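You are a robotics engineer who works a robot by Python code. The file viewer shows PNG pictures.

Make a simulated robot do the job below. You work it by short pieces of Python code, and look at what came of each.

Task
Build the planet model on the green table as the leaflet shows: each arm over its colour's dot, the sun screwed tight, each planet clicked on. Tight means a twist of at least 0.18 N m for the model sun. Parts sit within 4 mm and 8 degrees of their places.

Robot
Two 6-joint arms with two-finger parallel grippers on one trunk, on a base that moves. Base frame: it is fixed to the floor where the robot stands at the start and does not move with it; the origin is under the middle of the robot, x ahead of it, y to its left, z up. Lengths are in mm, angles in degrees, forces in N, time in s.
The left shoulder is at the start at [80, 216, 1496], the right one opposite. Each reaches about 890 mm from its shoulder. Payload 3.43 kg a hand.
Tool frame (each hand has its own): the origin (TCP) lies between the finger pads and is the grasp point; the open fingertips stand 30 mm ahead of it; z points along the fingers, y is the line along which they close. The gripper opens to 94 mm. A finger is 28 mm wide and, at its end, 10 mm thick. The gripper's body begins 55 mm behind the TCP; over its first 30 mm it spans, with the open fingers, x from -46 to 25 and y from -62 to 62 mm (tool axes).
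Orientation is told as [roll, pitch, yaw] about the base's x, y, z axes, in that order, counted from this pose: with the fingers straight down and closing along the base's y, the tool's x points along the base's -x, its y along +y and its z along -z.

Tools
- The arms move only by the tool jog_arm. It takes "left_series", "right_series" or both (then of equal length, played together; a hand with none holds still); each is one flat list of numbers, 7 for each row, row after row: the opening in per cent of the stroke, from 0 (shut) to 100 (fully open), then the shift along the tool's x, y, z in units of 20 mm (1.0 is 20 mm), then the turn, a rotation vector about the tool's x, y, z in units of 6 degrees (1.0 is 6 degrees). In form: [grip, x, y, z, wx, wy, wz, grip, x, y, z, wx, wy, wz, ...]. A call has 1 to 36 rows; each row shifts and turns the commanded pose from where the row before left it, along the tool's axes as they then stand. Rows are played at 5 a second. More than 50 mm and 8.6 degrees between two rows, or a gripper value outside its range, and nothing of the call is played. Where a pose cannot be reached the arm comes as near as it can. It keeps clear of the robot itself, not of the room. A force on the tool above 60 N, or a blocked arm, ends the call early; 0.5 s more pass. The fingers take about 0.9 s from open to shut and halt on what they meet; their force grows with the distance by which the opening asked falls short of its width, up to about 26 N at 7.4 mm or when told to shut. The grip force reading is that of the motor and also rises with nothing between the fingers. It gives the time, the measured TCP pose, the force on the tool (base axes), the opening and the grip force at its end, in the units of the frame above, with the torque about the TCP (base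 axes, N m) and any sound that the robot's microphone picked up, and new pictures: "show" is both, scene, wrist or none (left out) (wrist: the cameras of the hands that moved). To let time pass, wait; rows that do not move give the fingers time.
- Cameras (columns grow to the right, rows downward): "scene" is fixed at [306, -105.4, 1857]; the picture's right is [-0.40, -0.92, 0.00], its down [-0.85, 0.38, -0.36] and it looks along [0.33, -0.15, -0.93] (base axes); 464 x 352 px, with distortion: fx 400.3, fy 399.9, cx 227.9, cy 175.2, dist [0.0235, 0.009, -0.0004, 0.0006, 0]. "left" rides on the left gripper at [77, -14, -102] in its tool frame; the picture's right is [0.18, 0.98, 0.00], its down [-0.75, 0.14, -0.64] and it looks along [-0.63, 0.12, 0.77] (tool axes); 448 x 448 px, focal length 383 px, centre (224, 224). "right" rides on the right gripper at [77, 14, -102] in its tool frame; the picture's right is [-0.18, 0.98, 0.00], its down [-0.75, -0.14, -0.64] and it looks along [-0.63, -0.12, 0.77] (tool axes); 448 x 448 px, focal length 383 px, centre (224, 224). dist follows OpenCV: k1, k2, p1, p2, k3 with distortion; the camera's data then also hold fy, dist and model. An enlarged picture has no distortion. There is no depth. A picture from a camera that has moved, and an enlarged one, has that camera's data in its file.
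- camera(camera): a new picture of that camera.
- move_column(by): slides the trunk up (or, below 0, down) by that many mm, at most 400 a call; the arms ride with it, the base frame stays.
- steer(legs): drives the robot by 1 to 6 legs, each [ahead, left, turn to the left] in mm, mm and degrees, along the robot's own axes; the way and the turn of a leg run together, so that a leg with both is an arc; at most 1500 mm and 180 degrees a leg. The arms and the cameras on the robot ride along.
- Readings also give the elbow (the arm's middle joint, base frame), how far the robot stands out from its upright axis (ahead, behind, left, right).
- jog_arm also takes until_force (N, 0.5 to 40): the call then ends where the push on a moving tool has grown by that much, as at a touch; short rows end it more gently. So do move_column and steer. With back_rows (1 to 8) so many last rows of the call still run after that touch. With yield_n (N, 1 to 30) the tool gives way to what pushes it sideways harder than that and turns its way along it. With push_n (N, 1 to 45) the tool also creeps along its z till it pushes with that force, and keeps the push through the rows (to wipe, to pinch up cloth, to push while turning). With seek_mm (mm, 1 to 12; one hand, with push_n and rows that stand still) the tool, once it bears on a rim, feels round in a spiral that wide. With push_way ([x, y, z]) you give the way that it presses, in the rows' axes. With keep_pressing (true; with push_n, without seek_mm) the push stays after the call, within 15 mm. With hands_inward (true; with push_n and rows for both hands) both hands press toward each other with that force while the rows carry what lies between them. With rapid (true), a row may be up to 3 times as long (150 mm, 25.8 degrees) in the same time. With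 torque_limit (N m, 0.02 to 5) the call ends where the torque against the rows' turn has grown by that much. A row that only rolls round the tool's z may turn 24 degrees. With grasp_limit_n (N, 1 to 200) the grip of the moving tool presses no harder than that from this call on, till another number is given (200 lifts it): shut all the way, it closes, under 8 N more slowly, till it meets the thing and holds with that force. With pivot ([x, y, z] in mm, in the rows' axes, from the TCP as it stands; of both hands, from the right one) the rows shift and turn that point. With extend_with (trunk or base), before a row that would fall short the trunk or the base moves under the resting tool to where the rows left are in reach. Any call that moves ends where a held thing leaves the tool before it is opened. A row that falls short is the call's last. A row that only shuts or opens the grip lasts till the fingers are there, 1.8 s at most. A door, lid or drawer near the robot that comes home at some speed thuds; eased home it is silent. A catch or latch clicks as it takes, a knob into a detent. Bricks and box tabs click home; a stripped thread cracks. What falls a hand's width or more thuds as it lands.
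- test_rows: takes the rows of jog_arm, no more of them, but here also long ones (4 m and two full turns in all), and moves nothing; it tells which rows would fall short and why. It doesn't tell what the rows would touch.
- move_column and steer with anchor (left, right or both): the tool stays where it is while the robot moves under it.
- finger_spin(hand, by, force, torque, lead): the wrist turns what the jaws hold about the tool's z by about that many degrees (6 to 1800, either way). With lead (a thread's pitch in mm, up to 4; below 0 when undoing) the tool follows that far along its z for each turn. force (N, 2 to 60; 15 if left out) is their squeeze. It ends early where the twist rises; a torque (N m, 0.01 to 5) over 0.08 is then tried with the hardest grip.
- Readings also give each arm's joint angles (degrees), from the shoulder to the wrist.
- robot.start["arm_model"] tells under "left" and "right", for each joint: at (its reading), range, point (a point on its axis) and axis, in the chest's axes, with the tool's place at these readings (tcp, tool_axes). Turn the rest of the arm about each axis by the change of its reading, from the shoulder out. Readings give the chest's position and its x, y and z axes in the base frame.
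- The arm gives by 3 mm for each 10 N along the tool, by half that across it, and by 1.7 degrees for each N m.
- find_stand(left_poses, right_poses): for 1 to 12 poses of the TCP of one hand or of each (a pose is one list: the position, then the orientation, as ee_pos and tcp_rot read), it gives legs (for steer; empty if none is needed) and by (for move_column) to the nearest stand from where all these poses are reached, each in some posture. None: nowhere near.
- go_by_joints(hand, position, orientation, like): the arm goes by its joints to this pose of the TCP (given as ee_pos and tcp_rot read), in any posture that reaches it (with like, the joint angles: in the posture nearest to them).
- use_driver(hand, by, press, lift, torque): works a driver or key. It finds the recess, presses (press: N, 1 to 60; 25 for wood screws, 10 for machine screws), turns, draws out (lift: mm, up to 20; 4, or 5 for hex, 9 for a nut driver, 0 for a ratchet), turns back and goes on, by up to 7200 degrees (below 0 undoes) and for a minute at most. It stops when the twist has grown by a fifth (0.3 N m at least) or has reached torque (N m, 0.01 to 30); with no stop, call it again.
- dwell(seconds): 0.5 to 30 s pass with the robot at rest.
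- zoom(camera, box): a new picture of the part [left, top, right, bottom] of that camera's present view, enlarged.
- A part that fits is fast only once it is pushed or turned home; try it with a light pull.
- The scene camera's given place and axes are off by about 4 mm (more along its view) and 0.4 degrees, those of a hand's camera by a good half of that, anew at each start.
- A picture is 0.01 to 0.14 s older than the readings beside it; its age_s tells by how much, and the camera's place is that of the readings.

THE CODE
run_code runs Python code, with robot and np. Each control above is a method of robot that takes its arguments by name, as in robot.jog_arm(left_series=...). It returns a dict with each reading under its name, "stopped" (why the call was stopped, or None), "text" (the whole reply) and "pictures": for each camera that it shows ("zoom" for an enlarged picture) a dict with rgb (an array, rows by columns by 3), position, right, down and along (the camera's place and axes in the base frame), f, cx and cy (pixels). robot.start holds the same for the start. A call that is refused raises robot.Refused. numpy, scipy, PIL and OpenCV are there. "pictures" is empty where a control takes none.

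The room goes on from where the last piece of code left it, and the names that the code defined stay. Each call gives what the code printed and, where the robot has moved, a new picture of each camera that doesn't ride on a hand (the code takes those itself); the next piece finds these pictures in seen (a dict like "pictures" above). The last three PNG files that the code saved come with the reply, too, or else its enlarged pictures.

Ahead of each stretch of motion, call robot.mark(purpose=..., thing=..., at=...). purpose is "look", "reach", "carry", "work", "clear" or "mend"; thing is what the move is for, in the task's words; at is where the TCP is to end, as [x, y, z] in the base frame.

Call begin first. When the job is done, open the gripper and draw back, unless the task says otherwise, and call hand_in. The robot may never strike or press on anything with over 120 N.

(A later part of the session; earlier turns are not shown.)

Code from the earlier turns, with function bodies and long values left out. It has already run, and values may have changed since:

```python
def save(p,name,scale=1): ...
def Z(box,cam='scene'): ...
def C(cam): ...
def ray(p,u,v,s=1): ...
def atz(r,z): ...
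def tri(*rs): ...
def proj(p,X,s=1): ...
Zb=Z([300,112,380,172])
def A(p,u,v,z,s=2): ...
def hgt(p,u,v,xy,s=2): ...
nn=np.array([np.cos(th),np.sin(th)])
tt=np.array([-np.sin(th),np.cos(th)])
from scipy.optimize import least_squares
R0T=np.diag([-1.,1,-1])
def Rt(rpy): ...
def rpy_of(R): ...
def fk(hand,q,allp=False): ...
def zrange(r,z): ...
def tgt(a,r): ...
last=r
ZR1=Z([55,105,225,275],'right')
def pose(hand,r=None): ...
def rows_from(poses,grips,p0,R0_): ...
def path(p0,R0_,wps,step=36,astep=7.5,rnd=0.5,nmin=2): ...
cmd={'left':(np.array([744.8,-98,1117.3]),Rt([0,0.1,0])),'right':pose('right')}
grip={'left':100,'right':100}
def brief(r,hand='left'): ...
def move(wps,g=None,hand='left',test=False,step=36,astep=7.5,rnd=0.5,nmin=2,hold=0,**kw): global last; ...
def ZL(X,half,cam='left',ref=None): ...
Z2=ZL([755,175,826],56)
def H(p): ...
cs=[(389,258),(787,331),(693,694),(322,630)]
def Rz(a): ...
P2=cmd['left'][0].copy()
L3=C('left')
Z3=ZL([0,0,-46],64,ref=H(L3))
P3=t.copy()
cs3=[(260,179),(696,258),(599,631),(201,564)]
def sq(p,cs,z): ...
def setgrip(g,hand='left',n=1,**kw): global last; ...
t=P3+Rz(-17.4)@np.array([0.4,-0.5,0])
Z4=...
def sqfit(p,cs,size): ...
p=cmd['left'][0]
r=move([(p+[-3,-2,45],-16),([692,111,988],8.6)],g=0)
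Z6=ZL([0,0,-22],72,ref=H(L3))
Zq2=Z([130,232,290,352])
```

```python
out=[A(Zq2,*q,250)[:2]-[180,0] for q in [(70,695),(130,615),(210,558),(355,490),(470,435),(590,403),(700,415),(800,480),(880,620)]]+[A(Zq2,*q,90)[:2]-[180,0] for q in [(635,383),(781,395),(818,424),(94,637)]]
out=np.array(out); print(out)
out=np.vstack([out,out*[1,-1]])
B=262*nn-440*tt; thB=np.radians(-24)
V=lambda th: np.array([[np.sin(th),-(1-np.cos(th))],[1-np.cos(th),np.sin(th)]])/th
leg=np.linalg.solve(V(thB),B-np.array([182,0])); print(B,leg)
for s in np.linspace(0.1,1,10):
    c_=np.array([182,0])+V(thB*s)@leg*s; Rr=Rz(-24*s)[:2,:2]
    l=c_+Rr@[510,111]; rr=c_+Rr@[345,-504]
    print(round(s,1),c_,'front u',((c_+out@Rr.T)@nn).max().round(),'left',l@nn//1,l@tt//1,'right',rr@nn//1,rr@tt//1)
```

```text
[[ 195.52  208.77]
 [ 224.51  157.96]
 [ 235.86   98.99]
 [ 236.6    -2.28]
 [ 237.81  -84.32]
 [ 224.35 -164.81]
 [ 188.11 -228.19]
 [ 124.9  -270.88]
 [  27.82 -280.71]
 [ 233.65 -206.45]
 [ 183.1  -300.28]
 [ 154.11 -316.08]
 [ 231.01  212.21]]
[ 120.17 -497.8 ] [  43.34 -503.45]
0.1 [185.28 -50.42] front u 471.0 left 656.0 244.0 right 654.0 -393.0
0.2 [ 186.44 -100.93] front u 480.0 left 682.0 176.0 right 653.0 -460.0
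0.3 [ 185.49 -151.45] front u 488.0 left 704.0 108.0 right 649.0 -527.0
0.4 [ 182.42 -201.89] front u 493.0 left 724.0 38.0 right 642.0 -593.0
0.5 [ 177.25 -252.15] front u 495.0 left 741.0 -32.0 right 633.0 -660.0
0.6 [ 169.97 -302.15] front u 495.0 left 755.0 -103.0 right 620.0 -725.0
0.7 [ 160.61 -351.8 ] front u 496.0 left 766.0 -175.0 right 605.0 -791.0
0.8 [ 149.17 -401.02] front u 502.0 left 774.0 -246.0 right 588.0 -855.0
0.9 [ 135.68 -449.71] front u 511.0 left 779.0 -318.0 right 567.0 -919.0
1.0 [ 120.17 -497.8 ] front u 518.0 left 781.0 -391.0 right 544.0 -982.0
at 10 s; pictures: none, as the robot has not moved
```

```python
robot.mark(purpose='carry',thing='red arm',at=[652,-610,864])
r=robot.steer(legs=[[float(leg[0]),float(leg[1]),-24]]); print(r['text']); last=r
r=robot.dwell(seconds=1.0); last=r; brief(r); brief(r,'right')
L7=C('left'); save(L7,'a.png',2); print(L7['position'])
Z7=ZL([652,-610,870],80); save(Z7,'b.png',2)
```

```text
t: 17.7
left_ee_pos: [663.2, -484.8, 988.2]
left_tcp_rot: [0.0, 0.1, -11.1]
left_force: [1.1, 0.1, -1.2]
left_torque: [-0.01, 0.0, -0.03]
left_gripper_width: 25.3
left_finger_force: 25.9
left_joint angles: [-13.8, 14.2, 0.0, 89.7, 0.0, -103.9, 22.3]
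left_elbow: [399.7, -312.1, 1154.6]
right_ee_pos: [303.0, -1008.7, 1030.1]
right_tcp_rot: [0.0, 0.1, -19.5]
right_force: [0.5, 0.1, 0.0]
right_torque: [0.0, 0.01, 0.0]
right_gripper_width: 94.1
right_finger_force: 0.1
right_joint angles: [47.5, 7.7, 0.0, 105.8, 0.0, -113.6, -47.5]
right_elbow: [184.3, -727.9, 1139.9]
trunk travel left (down, up): [-827.0, 13.0]
robot x, y, heading: [148.4, -419.1, -19.5]
stands out: [557.0, 380.0, 351.0, 566.0]
chest position: [146.9, -417.9, 1495.9]
chest axes: [[0.9422, -0.335, -0.0003], [0.335, 0.9422, 0.0], [0.0002, -0.0001, 1.0]]
stops so far: 1
stopped in leg 1: the robot was blocked (the scanner: something stands in the base's way); the commanded pose is now the measured one
t 18.7 stop None | pos [663.1, -484.9, 988.3] rot [0.0, 0.1, -11.1] F [0.3, -0.3, 0.5] T [0.0, 0.0, -0.06] w 25.3 ff 25.8 q [-13.8, 14.2, 0.0, 89.7, 0.0, -103.9, 22.3] chest [146.8, -417.9, 1495.9]
   > left_mean force: [0.12, 0.16, -0.25]
   > right_mean force: [-0.07, 0.09, -0.12]
   > stops so far: 1
t 18.7 stop None | pos [303.0, -1008.7, 1030.1] rot [0.0, 0.1, -19.5] F [0.2, 0.3, 0.3] T [0.01, 0.03, 0.0] w 94.1 ff 0.1 q [47.5, 7.7, 0.0, 105.8, 0.0, -113.6, -47.5] chest [146.8, -417.9, 1495.9]
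   > left_mean force: [0.12, 0.16, -0.25]
   > right_mean force: [-0.07, 0.09, -0.12]
   > stops so far: 1
[ 585.5 -484.9 1089.9]
at 19 s; pictures: scene, a.png, b.png
```

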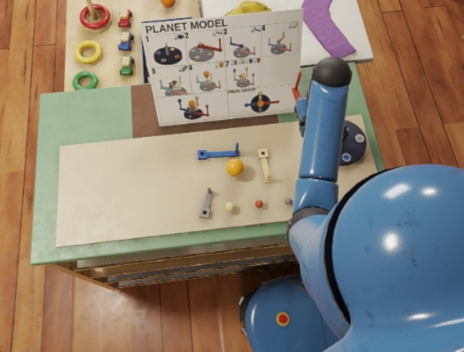

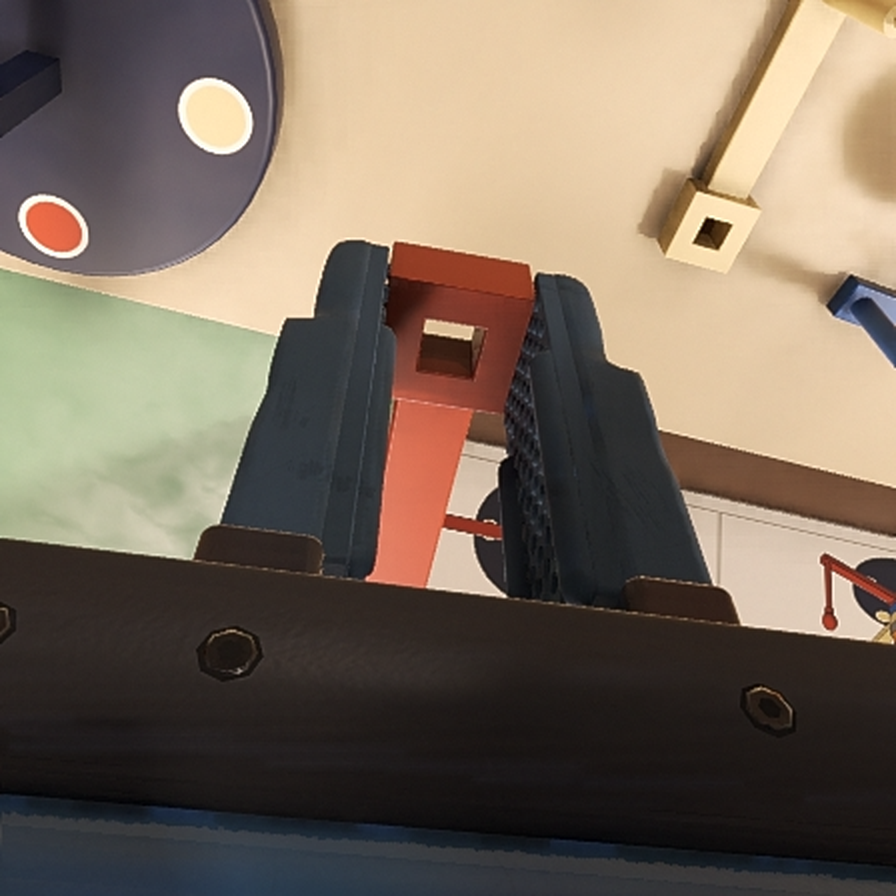

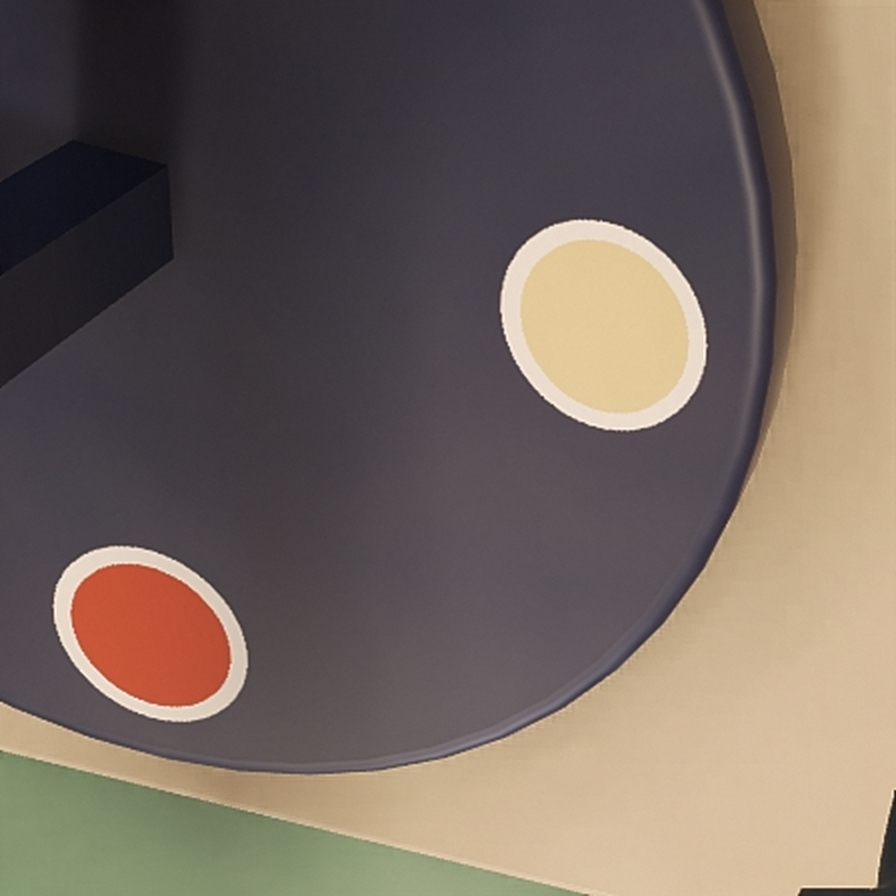

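```python
P7=np.array([662.3,-484.9,988.7]); cmd['left']=(P7.copy(),Rt([0,0.05,-11.1])); cmd['right']=pose('right')
def W(p,P,yaw):
    q=H(p); R=Rz(yaw) if np.isscalar(yaw) else yaw@R0T
    q['position']=P+R@q['position']
    for k in ('right','down','along'): q[k]=R@q[k]
    return q
w=W(Z7,P7,-11.1)
print(tri(ray(w,604,325,2),ray(ZR1,748,505,2)),tri(ray(w,151,634,2),ray(ZR1,471,703,2)))
for z in (822,826,830):
    a=A(w,604,325,z); b=A(w,151,634,z); f=[A(w,*q,z) for q in [(72,140),(167,165),(174,258)]]
    print(z,a,b,np.linalg.norm(a-b)/2**.5,np.degrees(np.arctan2(*(b-a)[1::-1]))+45,(f[0]+f[2])/2,np.linalg.norm(f[0]-f[2])/2**.5)
    print('  scene r',np.linalg.norm(A(Zb,432,152,z)-A(Zb,538,531,z))/2,'R1',np.linalg.norm(A(ZR1,439,224,z)-A(ZR1,471,703,z))/2)
Z7c=Z([310,70,400,160],'left'); save(Z7c,'a.png',2)
R7=C('right'); save(R7,'b.png',2)
```

```text
(array([ 657.43, -555.93,  843.37]), [0.6, 0.6]) (array([ 692.01, -617.49,  844.78]), [0.1, 0.1])
822 [ 663.84 -562.79  822.  ] [ 701.89 -629.75  822.  ] 54.45436685471886 -15.392677933437788 [ 649.66 -615.19  822.  ] 10.318872833536789
  scene r 52.423582450578905 R1 55.20957474231693
826 [ 662.67 -561.62  826.  ] [ 700.15 -627.58  826.  ] 53.63857109659584 -15.392677933437902 [ 648.7  -613.23  826.  ] 10.164282978352771
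  scene r 52.22097923337857 R1 54.49558088855266
830 [ 661.5  -560.45  830.  ] [ 698.41 -625.4   830.  ] 52.82277533847264 -15.39267793343781 [ 647.74 -611.28  830.  ] 10.00969312316867
  scene r 52.01837601617832 R1 53.7815870347885
at 19 s; pictures: a.png, b.png
```

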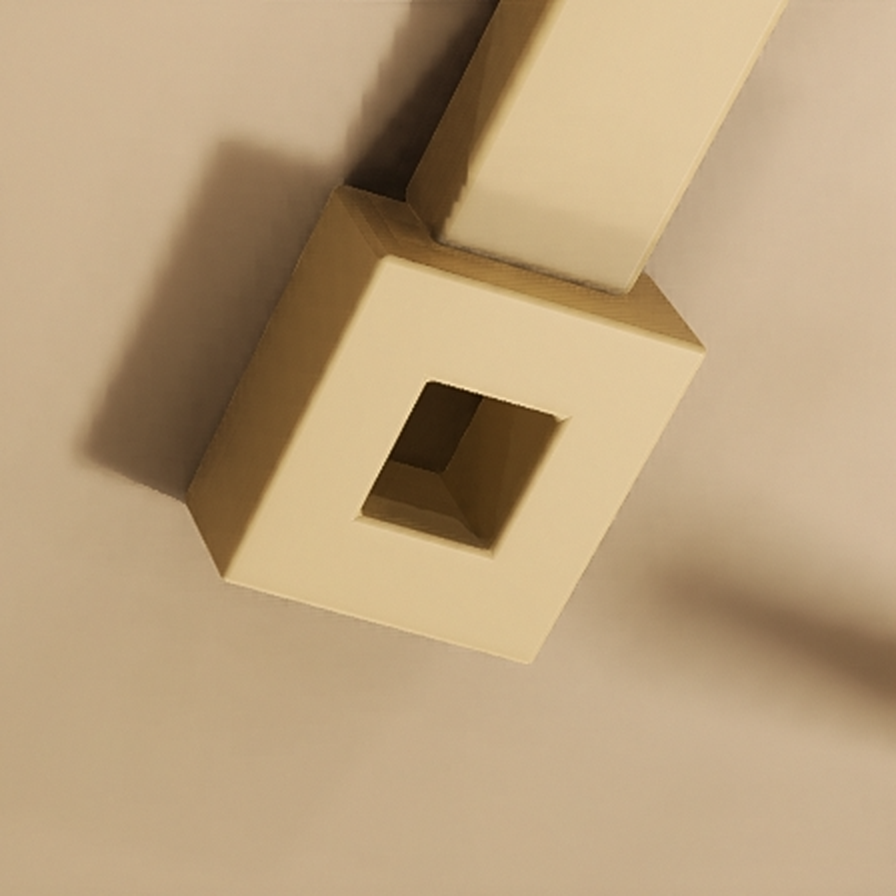

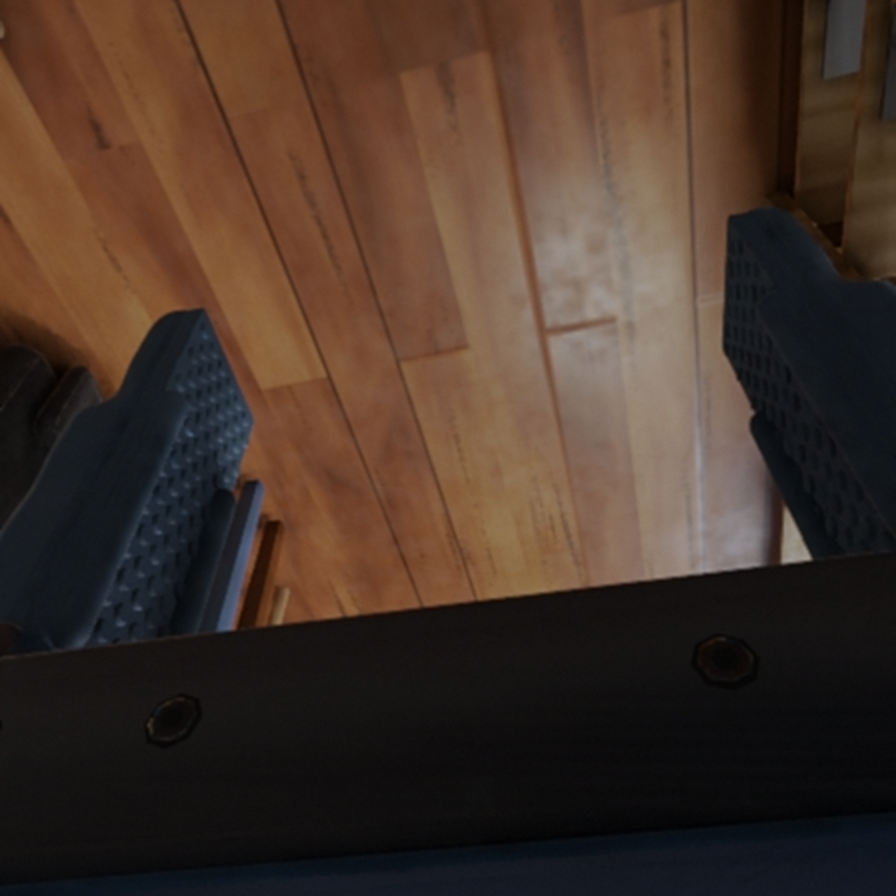

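```python
ch=sqfit(Z7c,[(383,254),(708,349),(530,665),(222,578)],26); print(ch,P7+Rz(-11.1)@ch[0])
cream_hub=P7+Rz(-11.1)@ch[0]; cream_yaw=-11.1+ch[1]
robot.mark(purpose='carry',thing='red arm',at=[648,-611,865])
r=move([([647.5,-611,972],-15.4)],g=0)
P8=cmd['left'][0].copy()
L8=C('left'); save(L8,'a.png',2); print(L8['position'])
Z8=ZL([0,0,-100],45,ref=H(L8)); save(Z8,'b.png',2)
Z8h=ZL([0,0,-22],72,ref=H(L3)); save(Z8h,'c.png',2)
```

```text
(array([  25.29,  103.49, -167.46]), np.float64(-5.15), array([25.9 , 26.02, 26.1 , 25.98])) [ 707.04 -388.21  821.24]
t 20.2 stop None | pos [648.1, -610.5, 971.1] rot [0.0, -0.1, -15.4] F [-0.1, 0.2, -0.3] T [0.02, 0.01, -0.03] w 25.3 ff 26.2 q [-26.6, 25.9, 0.0, 69.1, 0.0, -95.0, 30.8] chest [146.9, -418.1, 1495.9]
   > left joints allow a turn about the tool's z of: [200.0, -140.0]
   > stops so far: 1
   cmd [ 647.5 -611.   972. ] 6 rows
[ 571.2 -604.6 1072.6]
at 20 s; pictures: scene, a.png, b.png, c.png
```

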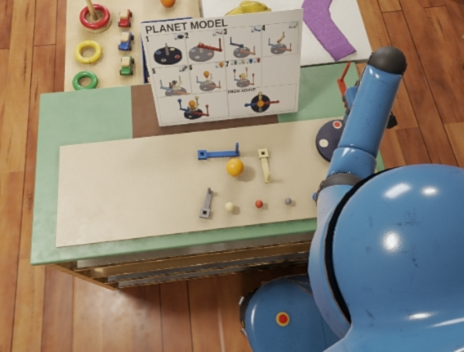

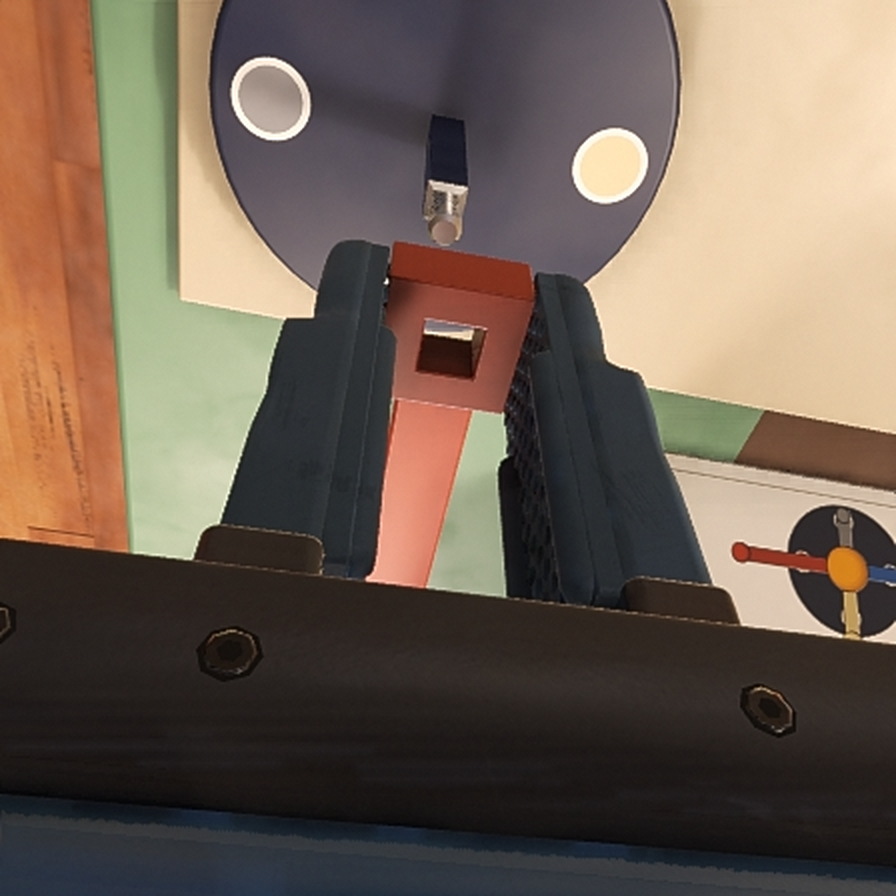

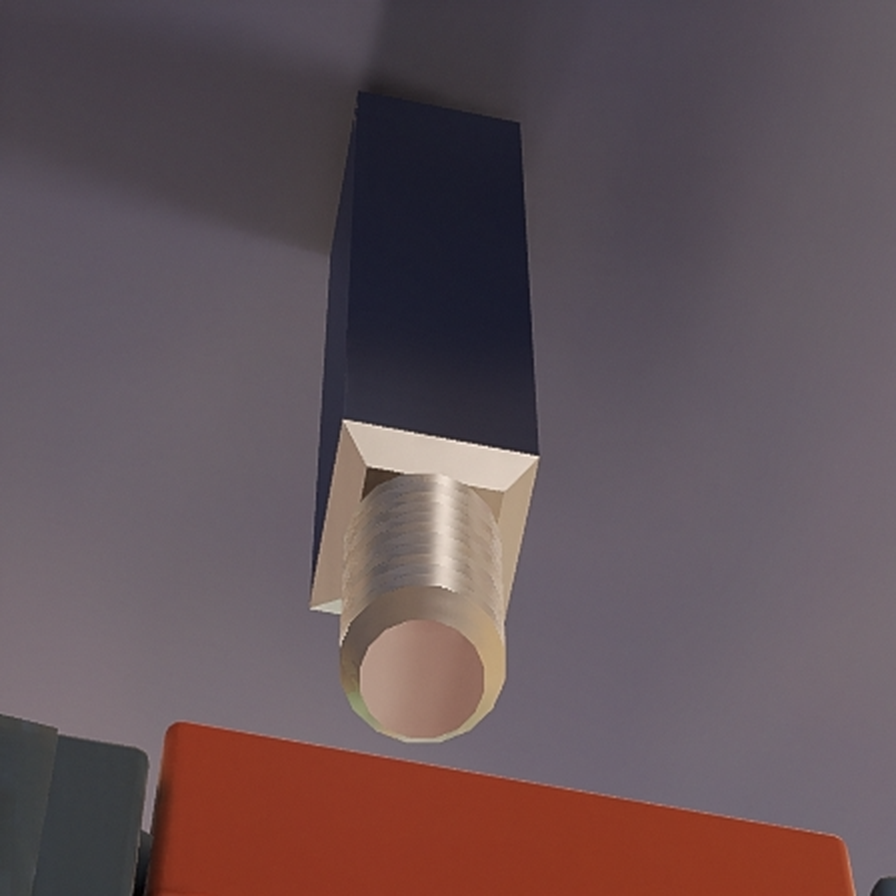

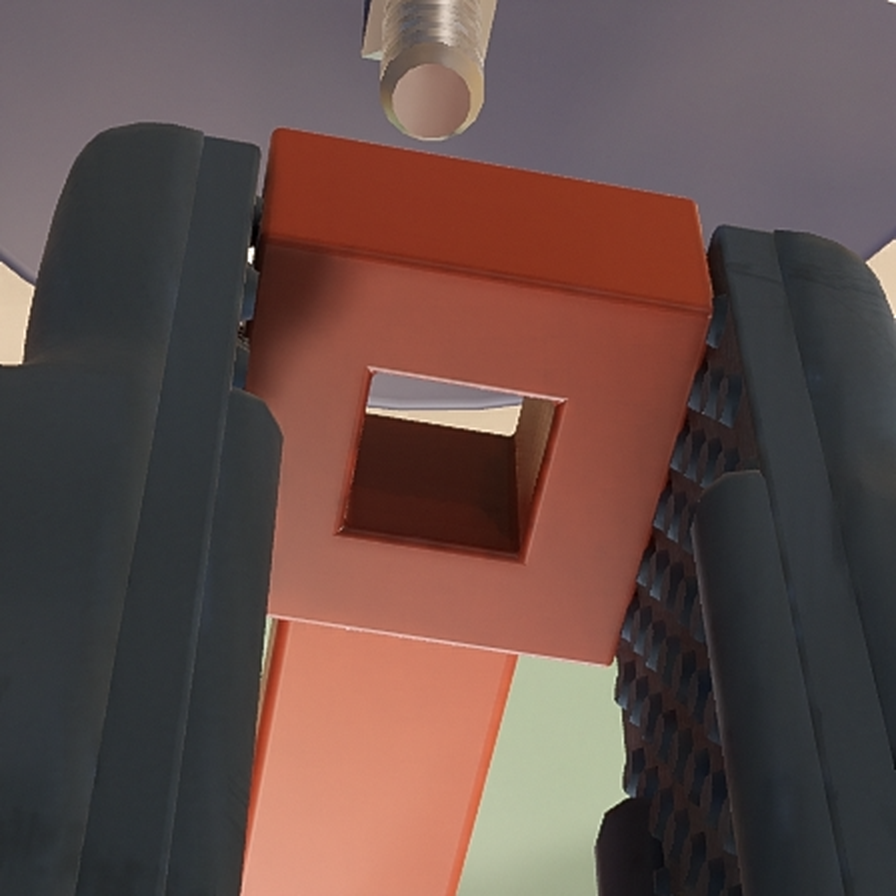

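```python
def ring(p,X,rad=14,z=None):
    """fit the outer edge of a white ring round the point X (hand or world frame of p) on plane z"""
    from scipy.ndimage import map_coordinates
    im=np.asarray(p['rgb']).astype(float).min(2); X=np.array(X,float)
    for it in range(2):
        E=[]
        for a in np.linspace(0,2*np.pi,90,endpoint=False):
            rr=np.arange(rad,7,-0.04); Q=X+np.outer(rr,[np.cos(a),np.sin(a),0]); uv=proj(p,Q)
            v=map_coordinates(im,[uv[:,1]-.5,uv[:,0]-.5],order=1,mode='nearest')
            i=np.argmax(v>(v[:10].mean()+v.max())/2); E.append(Q[i,:2])
        E=np.array(E); s=least_squares(lambda x:np.linalg.norm(E-x[:2],axis=1)-x[2],[X[0],X[1],11],loss='soft_l1',f_scale=.1).x
        X[:2]=s[:2]
    return X,s[2]
ds=[]
for q in [(271,98),(610,165)]:
    zz=Z([q[0]//2-36,q[1]//2-36,q[0]//2+36,q[1]//2+36],'left'); X,rad=ring(H(zz),A(H(L8),*q,-142)); ds.append(X); print(X,rad)
d=ds[1]-ds[0]; print('mid',np.mean(ds,0),'r',np.linalg.norm(d)/2,'ang',np.degrees(np.arctan2(d[1],d[0]))-90)
h=H(Z8)
f=[A(h,*q,-142) for q in [(358,91),(520,122),(329,257)]]; print('foot',(f[1]+f[2])/2,np.linalg.norm(f[0]-f[1]),np.linalg.norm(f[0]-f[2]))
zt=hgt(h,343,420,f[0]); zt2=hgt(h,540,457,f[1]); print(zt,zt2)
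g_=[A(h,*q,zt[0]) for q in [(343,420),(540,457),(310,608)]]; print('top',(g_[1]+g_[2])/2,np.linalg.norm(g_[0]-g_[1]),np.linalg.norm(g_[0]-g_[2]))
print('stud',hgt(h,422,679,(g_[1]+g_[2])/2))
o=H(L8)['position']
w8=W(L8,P8,-15.4); Xc=P8+Rz(-15.4)@ds[1]
print('tri cream',tri(ray(W(Z7,P7,-11.1),604,325,2),(w8['position'],(Xc-w8['position'])/np.linalg.norm(Xc-w8['position']))))
print('hole',sq(Z8h,[(369,367),(568,399),(526,563),(337,533)],-20.5),'before',sq(Z4,[(375,373),(573,405),(530,567),(343,537)],-20.5))
```

```text
[   0.37  -54.17 -142.  ] 11.642266598926234
[   0.75   51.64 -142.  ] 11.633458552911245
mid [   0.56   -1.26 -142.  ] r 52.904803575943326 ang -0.20461958200043284
foot [   0.47   -1.3  -142.  ] 10.017405986134907 10.0752395635015
(np.float64(-88.5), [0.06, 0.06]) (np.float64(-88.3), [0.06, 0.06])
top [  0.42  -1.15 -88.5 ] 10.040726168009622 9.951808973351213
stud (np.float64(-71.1), [0.01, 0.01])
tri cream (array([ 662.32, -561.06,  828.19]), [0.28, 0.28])
hole (array([  0.57,   0.13, -20.5 ]), array([11.74, 11.77, 11.83, 11.77]), np.float64(-0.03)) before (array([  0.86,   0.5 , -20.5 ]), array([11.64, 11.74, 11.74, 11.67]), np.float64(-0.17))
at 20 s; pictures: 069_zoom.png, 070_zoom.png
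```

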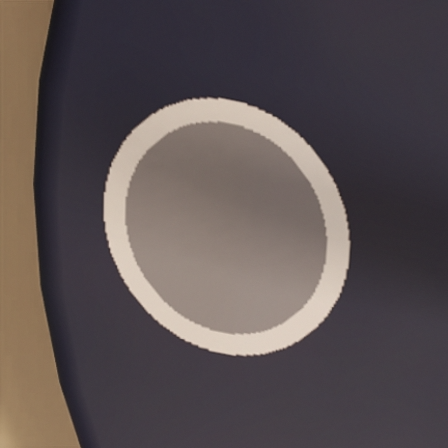

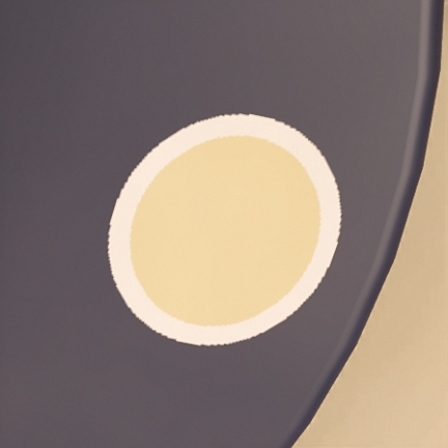

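```python
t=P8+Rz(-15.4)@np.array([-0.15,-1.25,0])
post_cmd=t.copy()
r=move([([t[0],t[1],945],-15.55),([t[0],t[1],863],-15.55)],g=0,step=12,until_force=5)
L9=C('left'); save(L9,'a.png',2); print(L9['position'])
Z9h=ZL([0,0,-22],72,ref=H(L3)); save(Z9h,'b.png',2)
```

```text
t 25.1 stop None | pos [649.5, -611.8, 862.6] rot [0.0, 0.0, -15.6] F [2.2, -1.0, 1.2] T [0.0, -0.04, 0.05] w 25.3 ff 25.9 q [-26.7, 32.3, 0.0, 38.1, -0.1, -70.3, 30.8] chest [147.2, -418.1, 1495.9]
   > left joints allow a turn about the tool's z of: [200.0, -140.0]
   > stops so far: 1
   cmd [ 647.02 -612.17  863.  ] 11 rows
[ 572.4 -605.4  965. ]
at 25 s; pictures: scene, a.png, b.png
```

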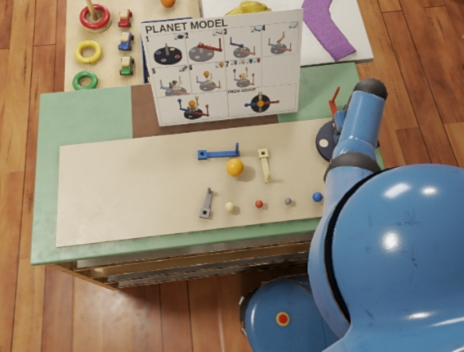

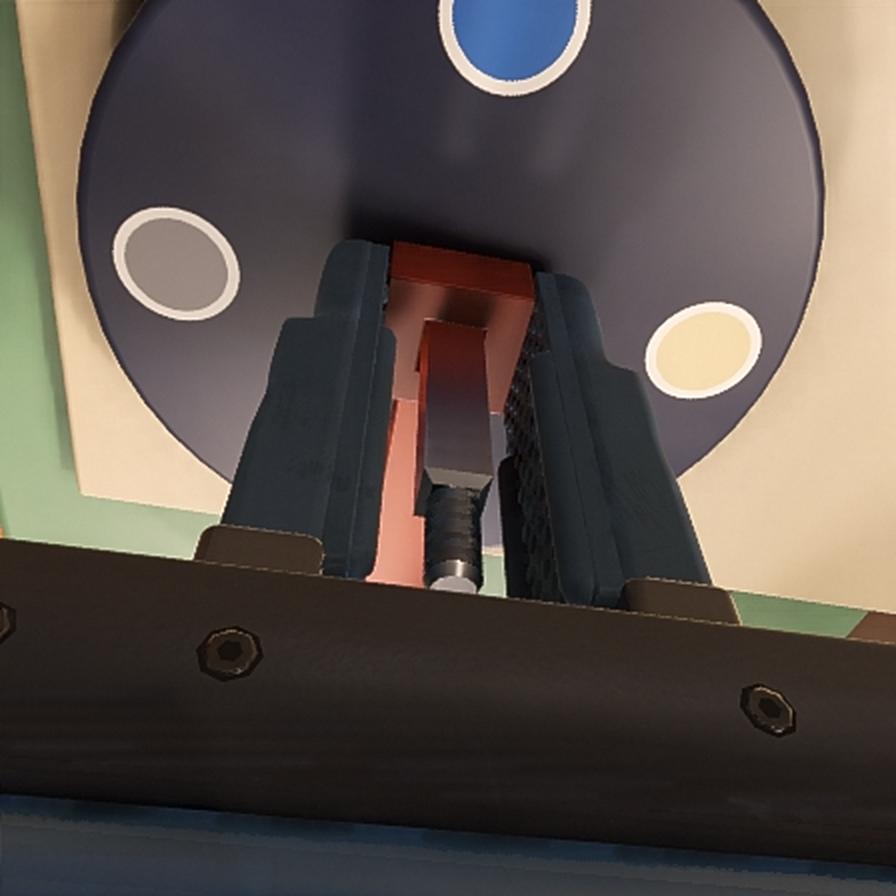

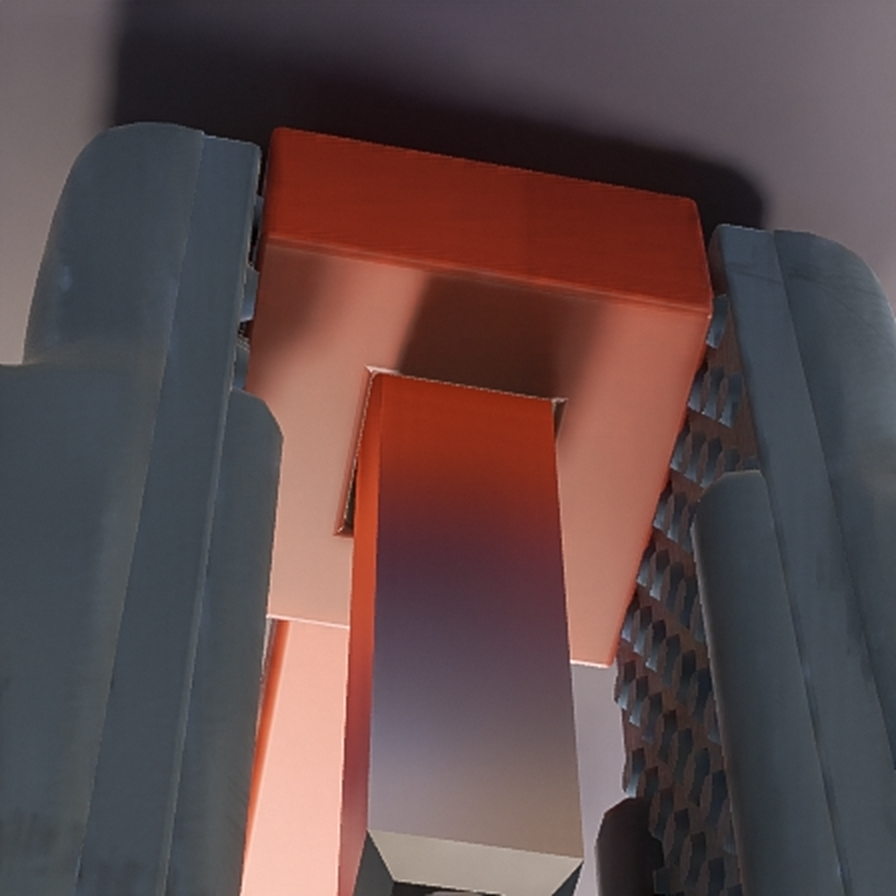

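```python
def dots2(L,qs,z,half=48):
    ds=[]
    for q in qs:
        u=int(np.clip(q[0]//2,half,448-half)); v=int(np.clip(q[1]//2,half,448-half))
        zz=Z([u-half,v-half,u+half,v+half],'left'); X,rad=ring(H(zz),A(H(L),*q,z)); ds.append(X)
    d=ds[1]-ds[0]; return np.mean(ds,0),np.linalg.norm(d)/2,np.degrees(np.arctan2(d[1],d[0]))-90,rad
print(dots2(L9,[(176,263),(703,350)],-34.5))
h=H(Z9h)
print(A(h,383,374,-20.5),A(h,551,400,-20.5),A(h,369,828,19),A(h,583,859,19))
print(hgt(h,275,126,[0.5-13,0.1-13]),hgt(h,696,199,[0.5-13,13.1]))
save(Z([300,95,390,175]),'a.png',2)
```

```text
(array([  0.41,   0.12, -34.5 ]), np.float64(53.250357537951615), np.float64(0.11282868209646324), np.float64(11.693677701205642))
[ -4.99  -4.88 -20.5 ] [ -5.09   5.06 -20.5 ] [-4.67 -4.71 19.  ] [-4.62  5.24 19.  ]
(np.float64(-34.4), [0.05, 0.05]) (np.float64(-34.5), [0.03, 0.03])
at 25 s; pictures: a.png
```

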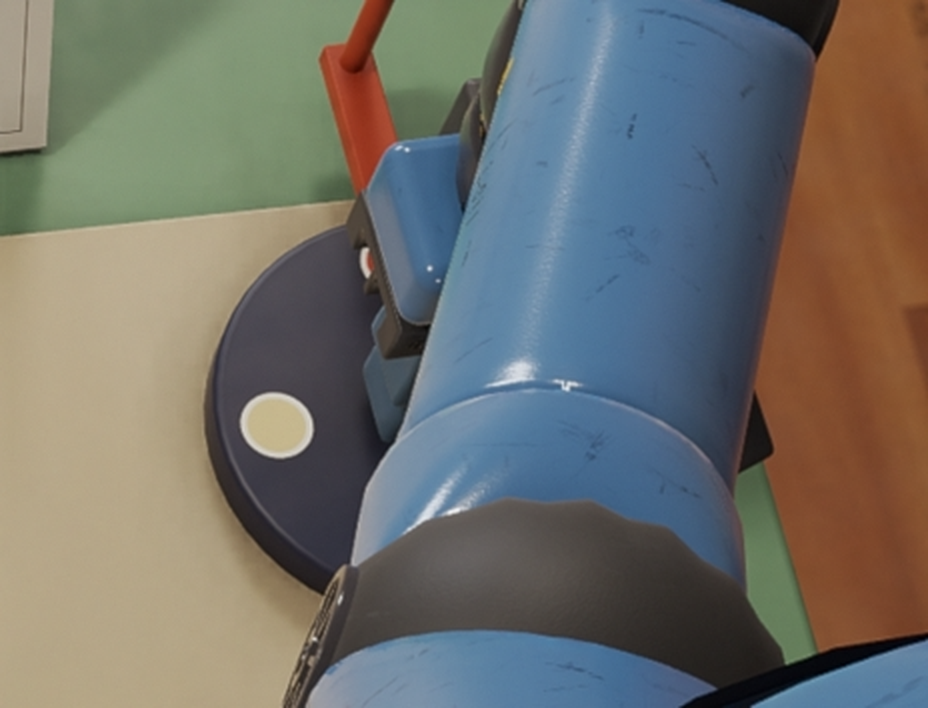

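```python
POST=np.array([647.3,-612.15,828.5]); YAW0=-15.5
robot.mark(purpose='clear',thing='red arm',at=[647,-612,950])
r=setgrip(48)
robot.mark(purpose='reach',thing='blue arm',at=[777,-230,842])
p=cmd['left'][0]
wps=[([p[0],p[1],962],-15.55),([765,-265,935],-108),([776,-230,885],-110.7)]
_=move(wps,test=True)
r=move(wps,g=48)
P10=cmd['left'][0].copy()
L10=C('left'); save(L10,'a.png',2); print(L10['position'])
Z10=ZL([0,0,-63],60,ref=H(L3)); save(Z10,'b.png',2)
save(Z([300,85,390,175]),'c.png',2)
```

```text
t 25.9 stop None | pos [648.2, -611.4, 862.9] rot [0.0, 0.0, -15.6] F [0.3, -0.1, -0.6] T [-0.02, 0.0, -0.01] w 45.4 ff 0.1 q [-26.7, 32.2, 0.0, 38.1, -0.1, -70.3, 30.8] chest [146.6, -417.9, 1495.9]
   > left_mean force: [1.08, -0.61, 0.34]
   > right_mean force: [-0.22, -0.07, -0.09]
   > left joints allow a turn about the tool's z of: [200.0, -140.0]
   > stops so far: 1
19 rows: every row is in reach
t 30.1 stop None | pos [776.4, -229.1, 885.6] rot [-0.1, 0.0, -110.6] F [0.5, 0.5, 0.1] T [0.01, 0.02, 0.0] w 45.4 ff 0.2 q [21.2, 22.8, 0.0, 58.2, 0.0, -81.0, -112.3] chest [146.6, -417.8, 1495.9]
   > left joints allow a turn about the tool's z of: [60.0, -280.0]
   > stops so far: 1
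   cmd [ 776. -230.  885.] 19 rows
[ 791.8 -152.   986.2]
at 30 s; pictures: scene, a.png, b.png, c.png
```

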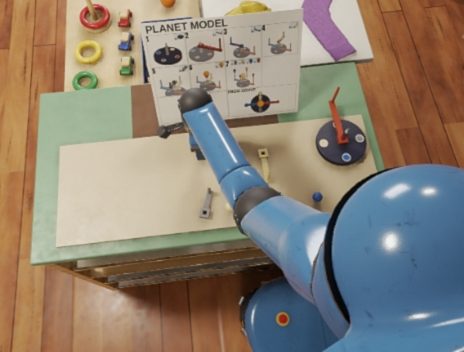

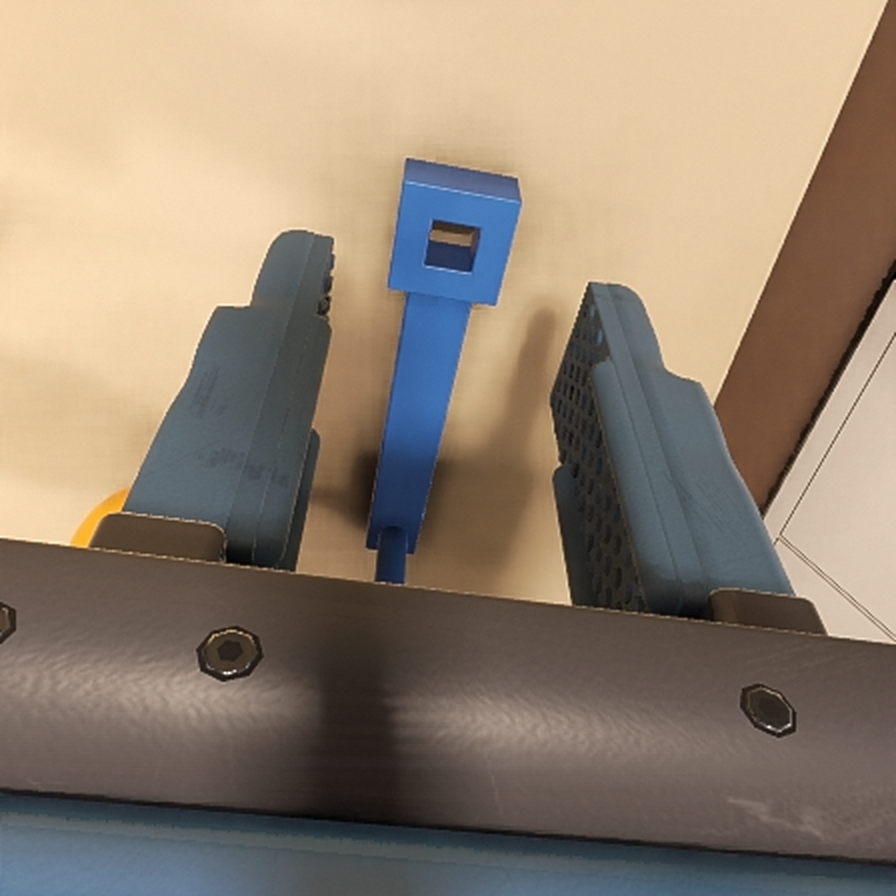

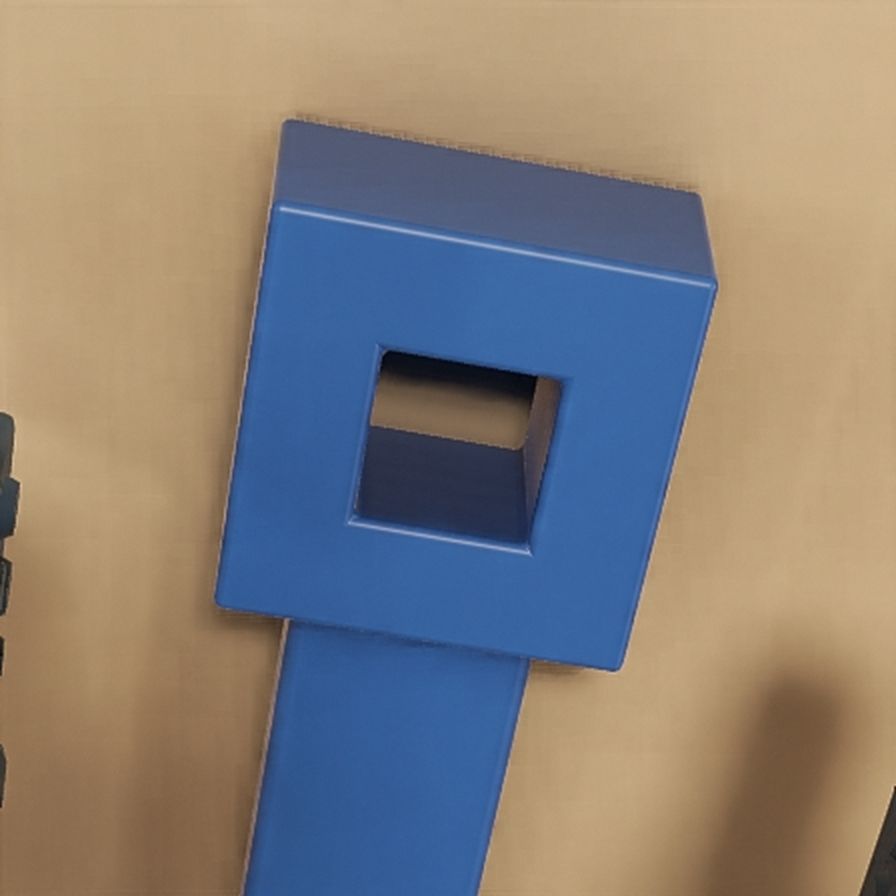

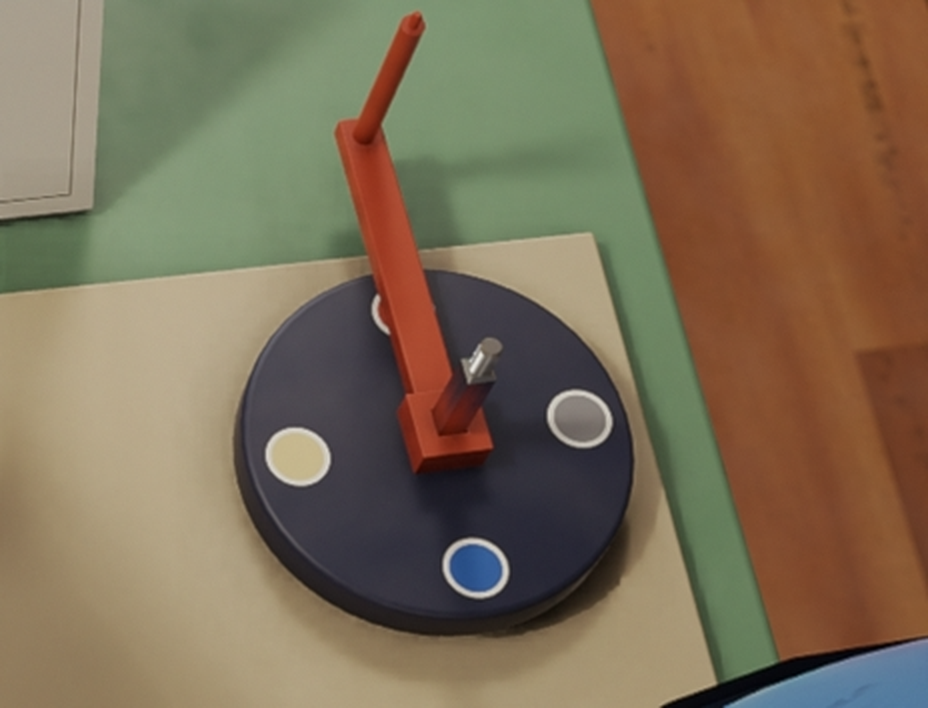

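```python
f=sqfit(Z10,[(274,201),(719,283),(622,673),(213,606)],26); print(f,P10+Rz(-110.7)@f[0])
assert np.linalg.norm(f[0][:2])<6 and abs(f[0][2]+63)<3
t=P10+Rz(-110.7)@(f[0]-[0.3,0.1,-20.8]); yaw=-110.7+f[1]
robot.mark(purpose='reach',thing='blue arm',at=t.round(1).tolist())
r=move([(t,yaw)],g=42,step=20)
r=setgrip(0)
Z11=ZL([0,0,-22],72,ref=H(L3)); save(Z11,'a.png',2)
```

```text
(array([ -1.11,   0.32, -60.83]), np.float64(0.18), array([25.96, 26.  , 25.87, 26.18])) [ 776.69 -229.08  824.17]
t 31.1 stop None | pos [777.9, -228.4, 844.9] rot [-0.1, 0.0, -110.6] F [-1.2, -0.1, 0.5] T [-0.02, -0.01, -0.03] w 39.4 ff 0.1 q [21.2, 26.7, 0.0, 44.4, 0.0, -71.2, -112.3] chest [147.0, -417.7, 1495.9]
   > left joints allow a turn about the tool's z of: [60.0, -280.0]
   > stops so far: 1
   cmd [ 776.71 -228.76  844.97] 4 rows
t 31.9 stop None | pos [778.9, -228.5, 844.7] rot [-0.1, 0.1, -110.6] F [-0.3, -0.1, 0.6] T [0.02, 0.02, 0.02] w 25.5 ff 25.4 q [21.2, 26.6, 0.0, 44.7, 0.0, -71.4, -112.3] chest [146.5, -417.7, 1495.9]
   > left_mean force: [-0.46, 0.02, 0.51]
   > right_mean force: [-0.25, -0.01, 0.16]
   > left joints allow a turn about the tool's z of: [60.0, -280.0]
   > stops so far: 1
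at 32 s; pictures: scene, a.png
```

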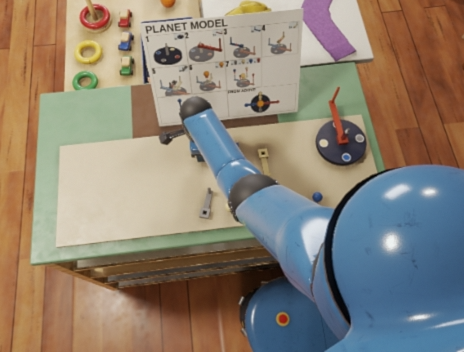

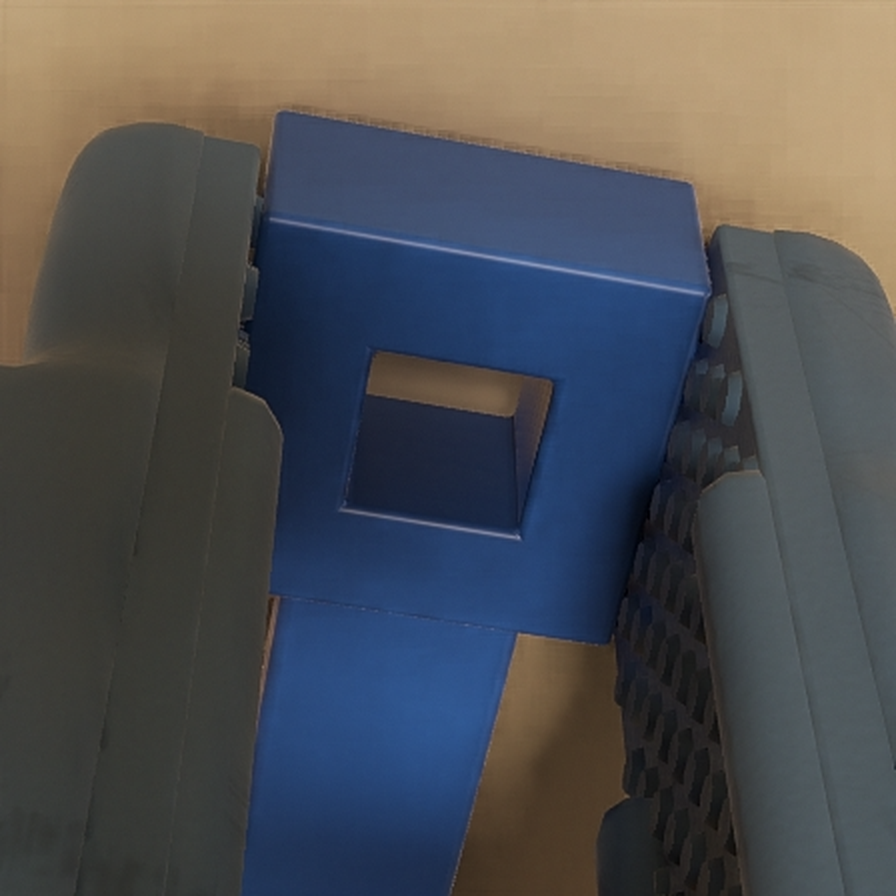

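```python
robot.mark(purpose='carry',thing='blue arm',at=[647.3,-612.2,879])
p=cmd['left'][0]
wps=[([p[0],p[1]-8,945],yaw-3),([650,-596,978],-195.5),([647.5,-612.2,974],-195.5)]
_=move(wps,test=True)
r=move(wps,g=0)
P12=cmd['left'][0].copy()
L12=C('left'); save(L12,'a.png',2); print(L12['position'])
Z12=ZL([0,0,-100],45,ref=H(L8)); save(Z12,'b.png',2)
Z12h=ZL([0,0,-22],72,ref=H(L3)); save(Z12h,'c.png',2)
```

```text
17 rows: every row is in reach
t 35.7 stop None | pos [649.0, -612.5, 973.6] rot [0.2, 0.1, 164.6] F [-0.3, -0.3, -0.1] T [-0.01, -0.04, -0.01] w 25.5 ff 26.2 q [-26.7, 26.0, 0.0, 69.4, 0.1, -95.2, -149.1] chest [146.9, -417.9, 1495.9]
   > left joints allow a turn about the tool's z of: [20.0, -320.0]
   > stops so far: 1
   cmd [ 647.5 -612.2  974. ] 17 rows
[ 727.5 -618.2 1075.9]
at 36 s; pictures: scene, a.png, b.png, c.png
```

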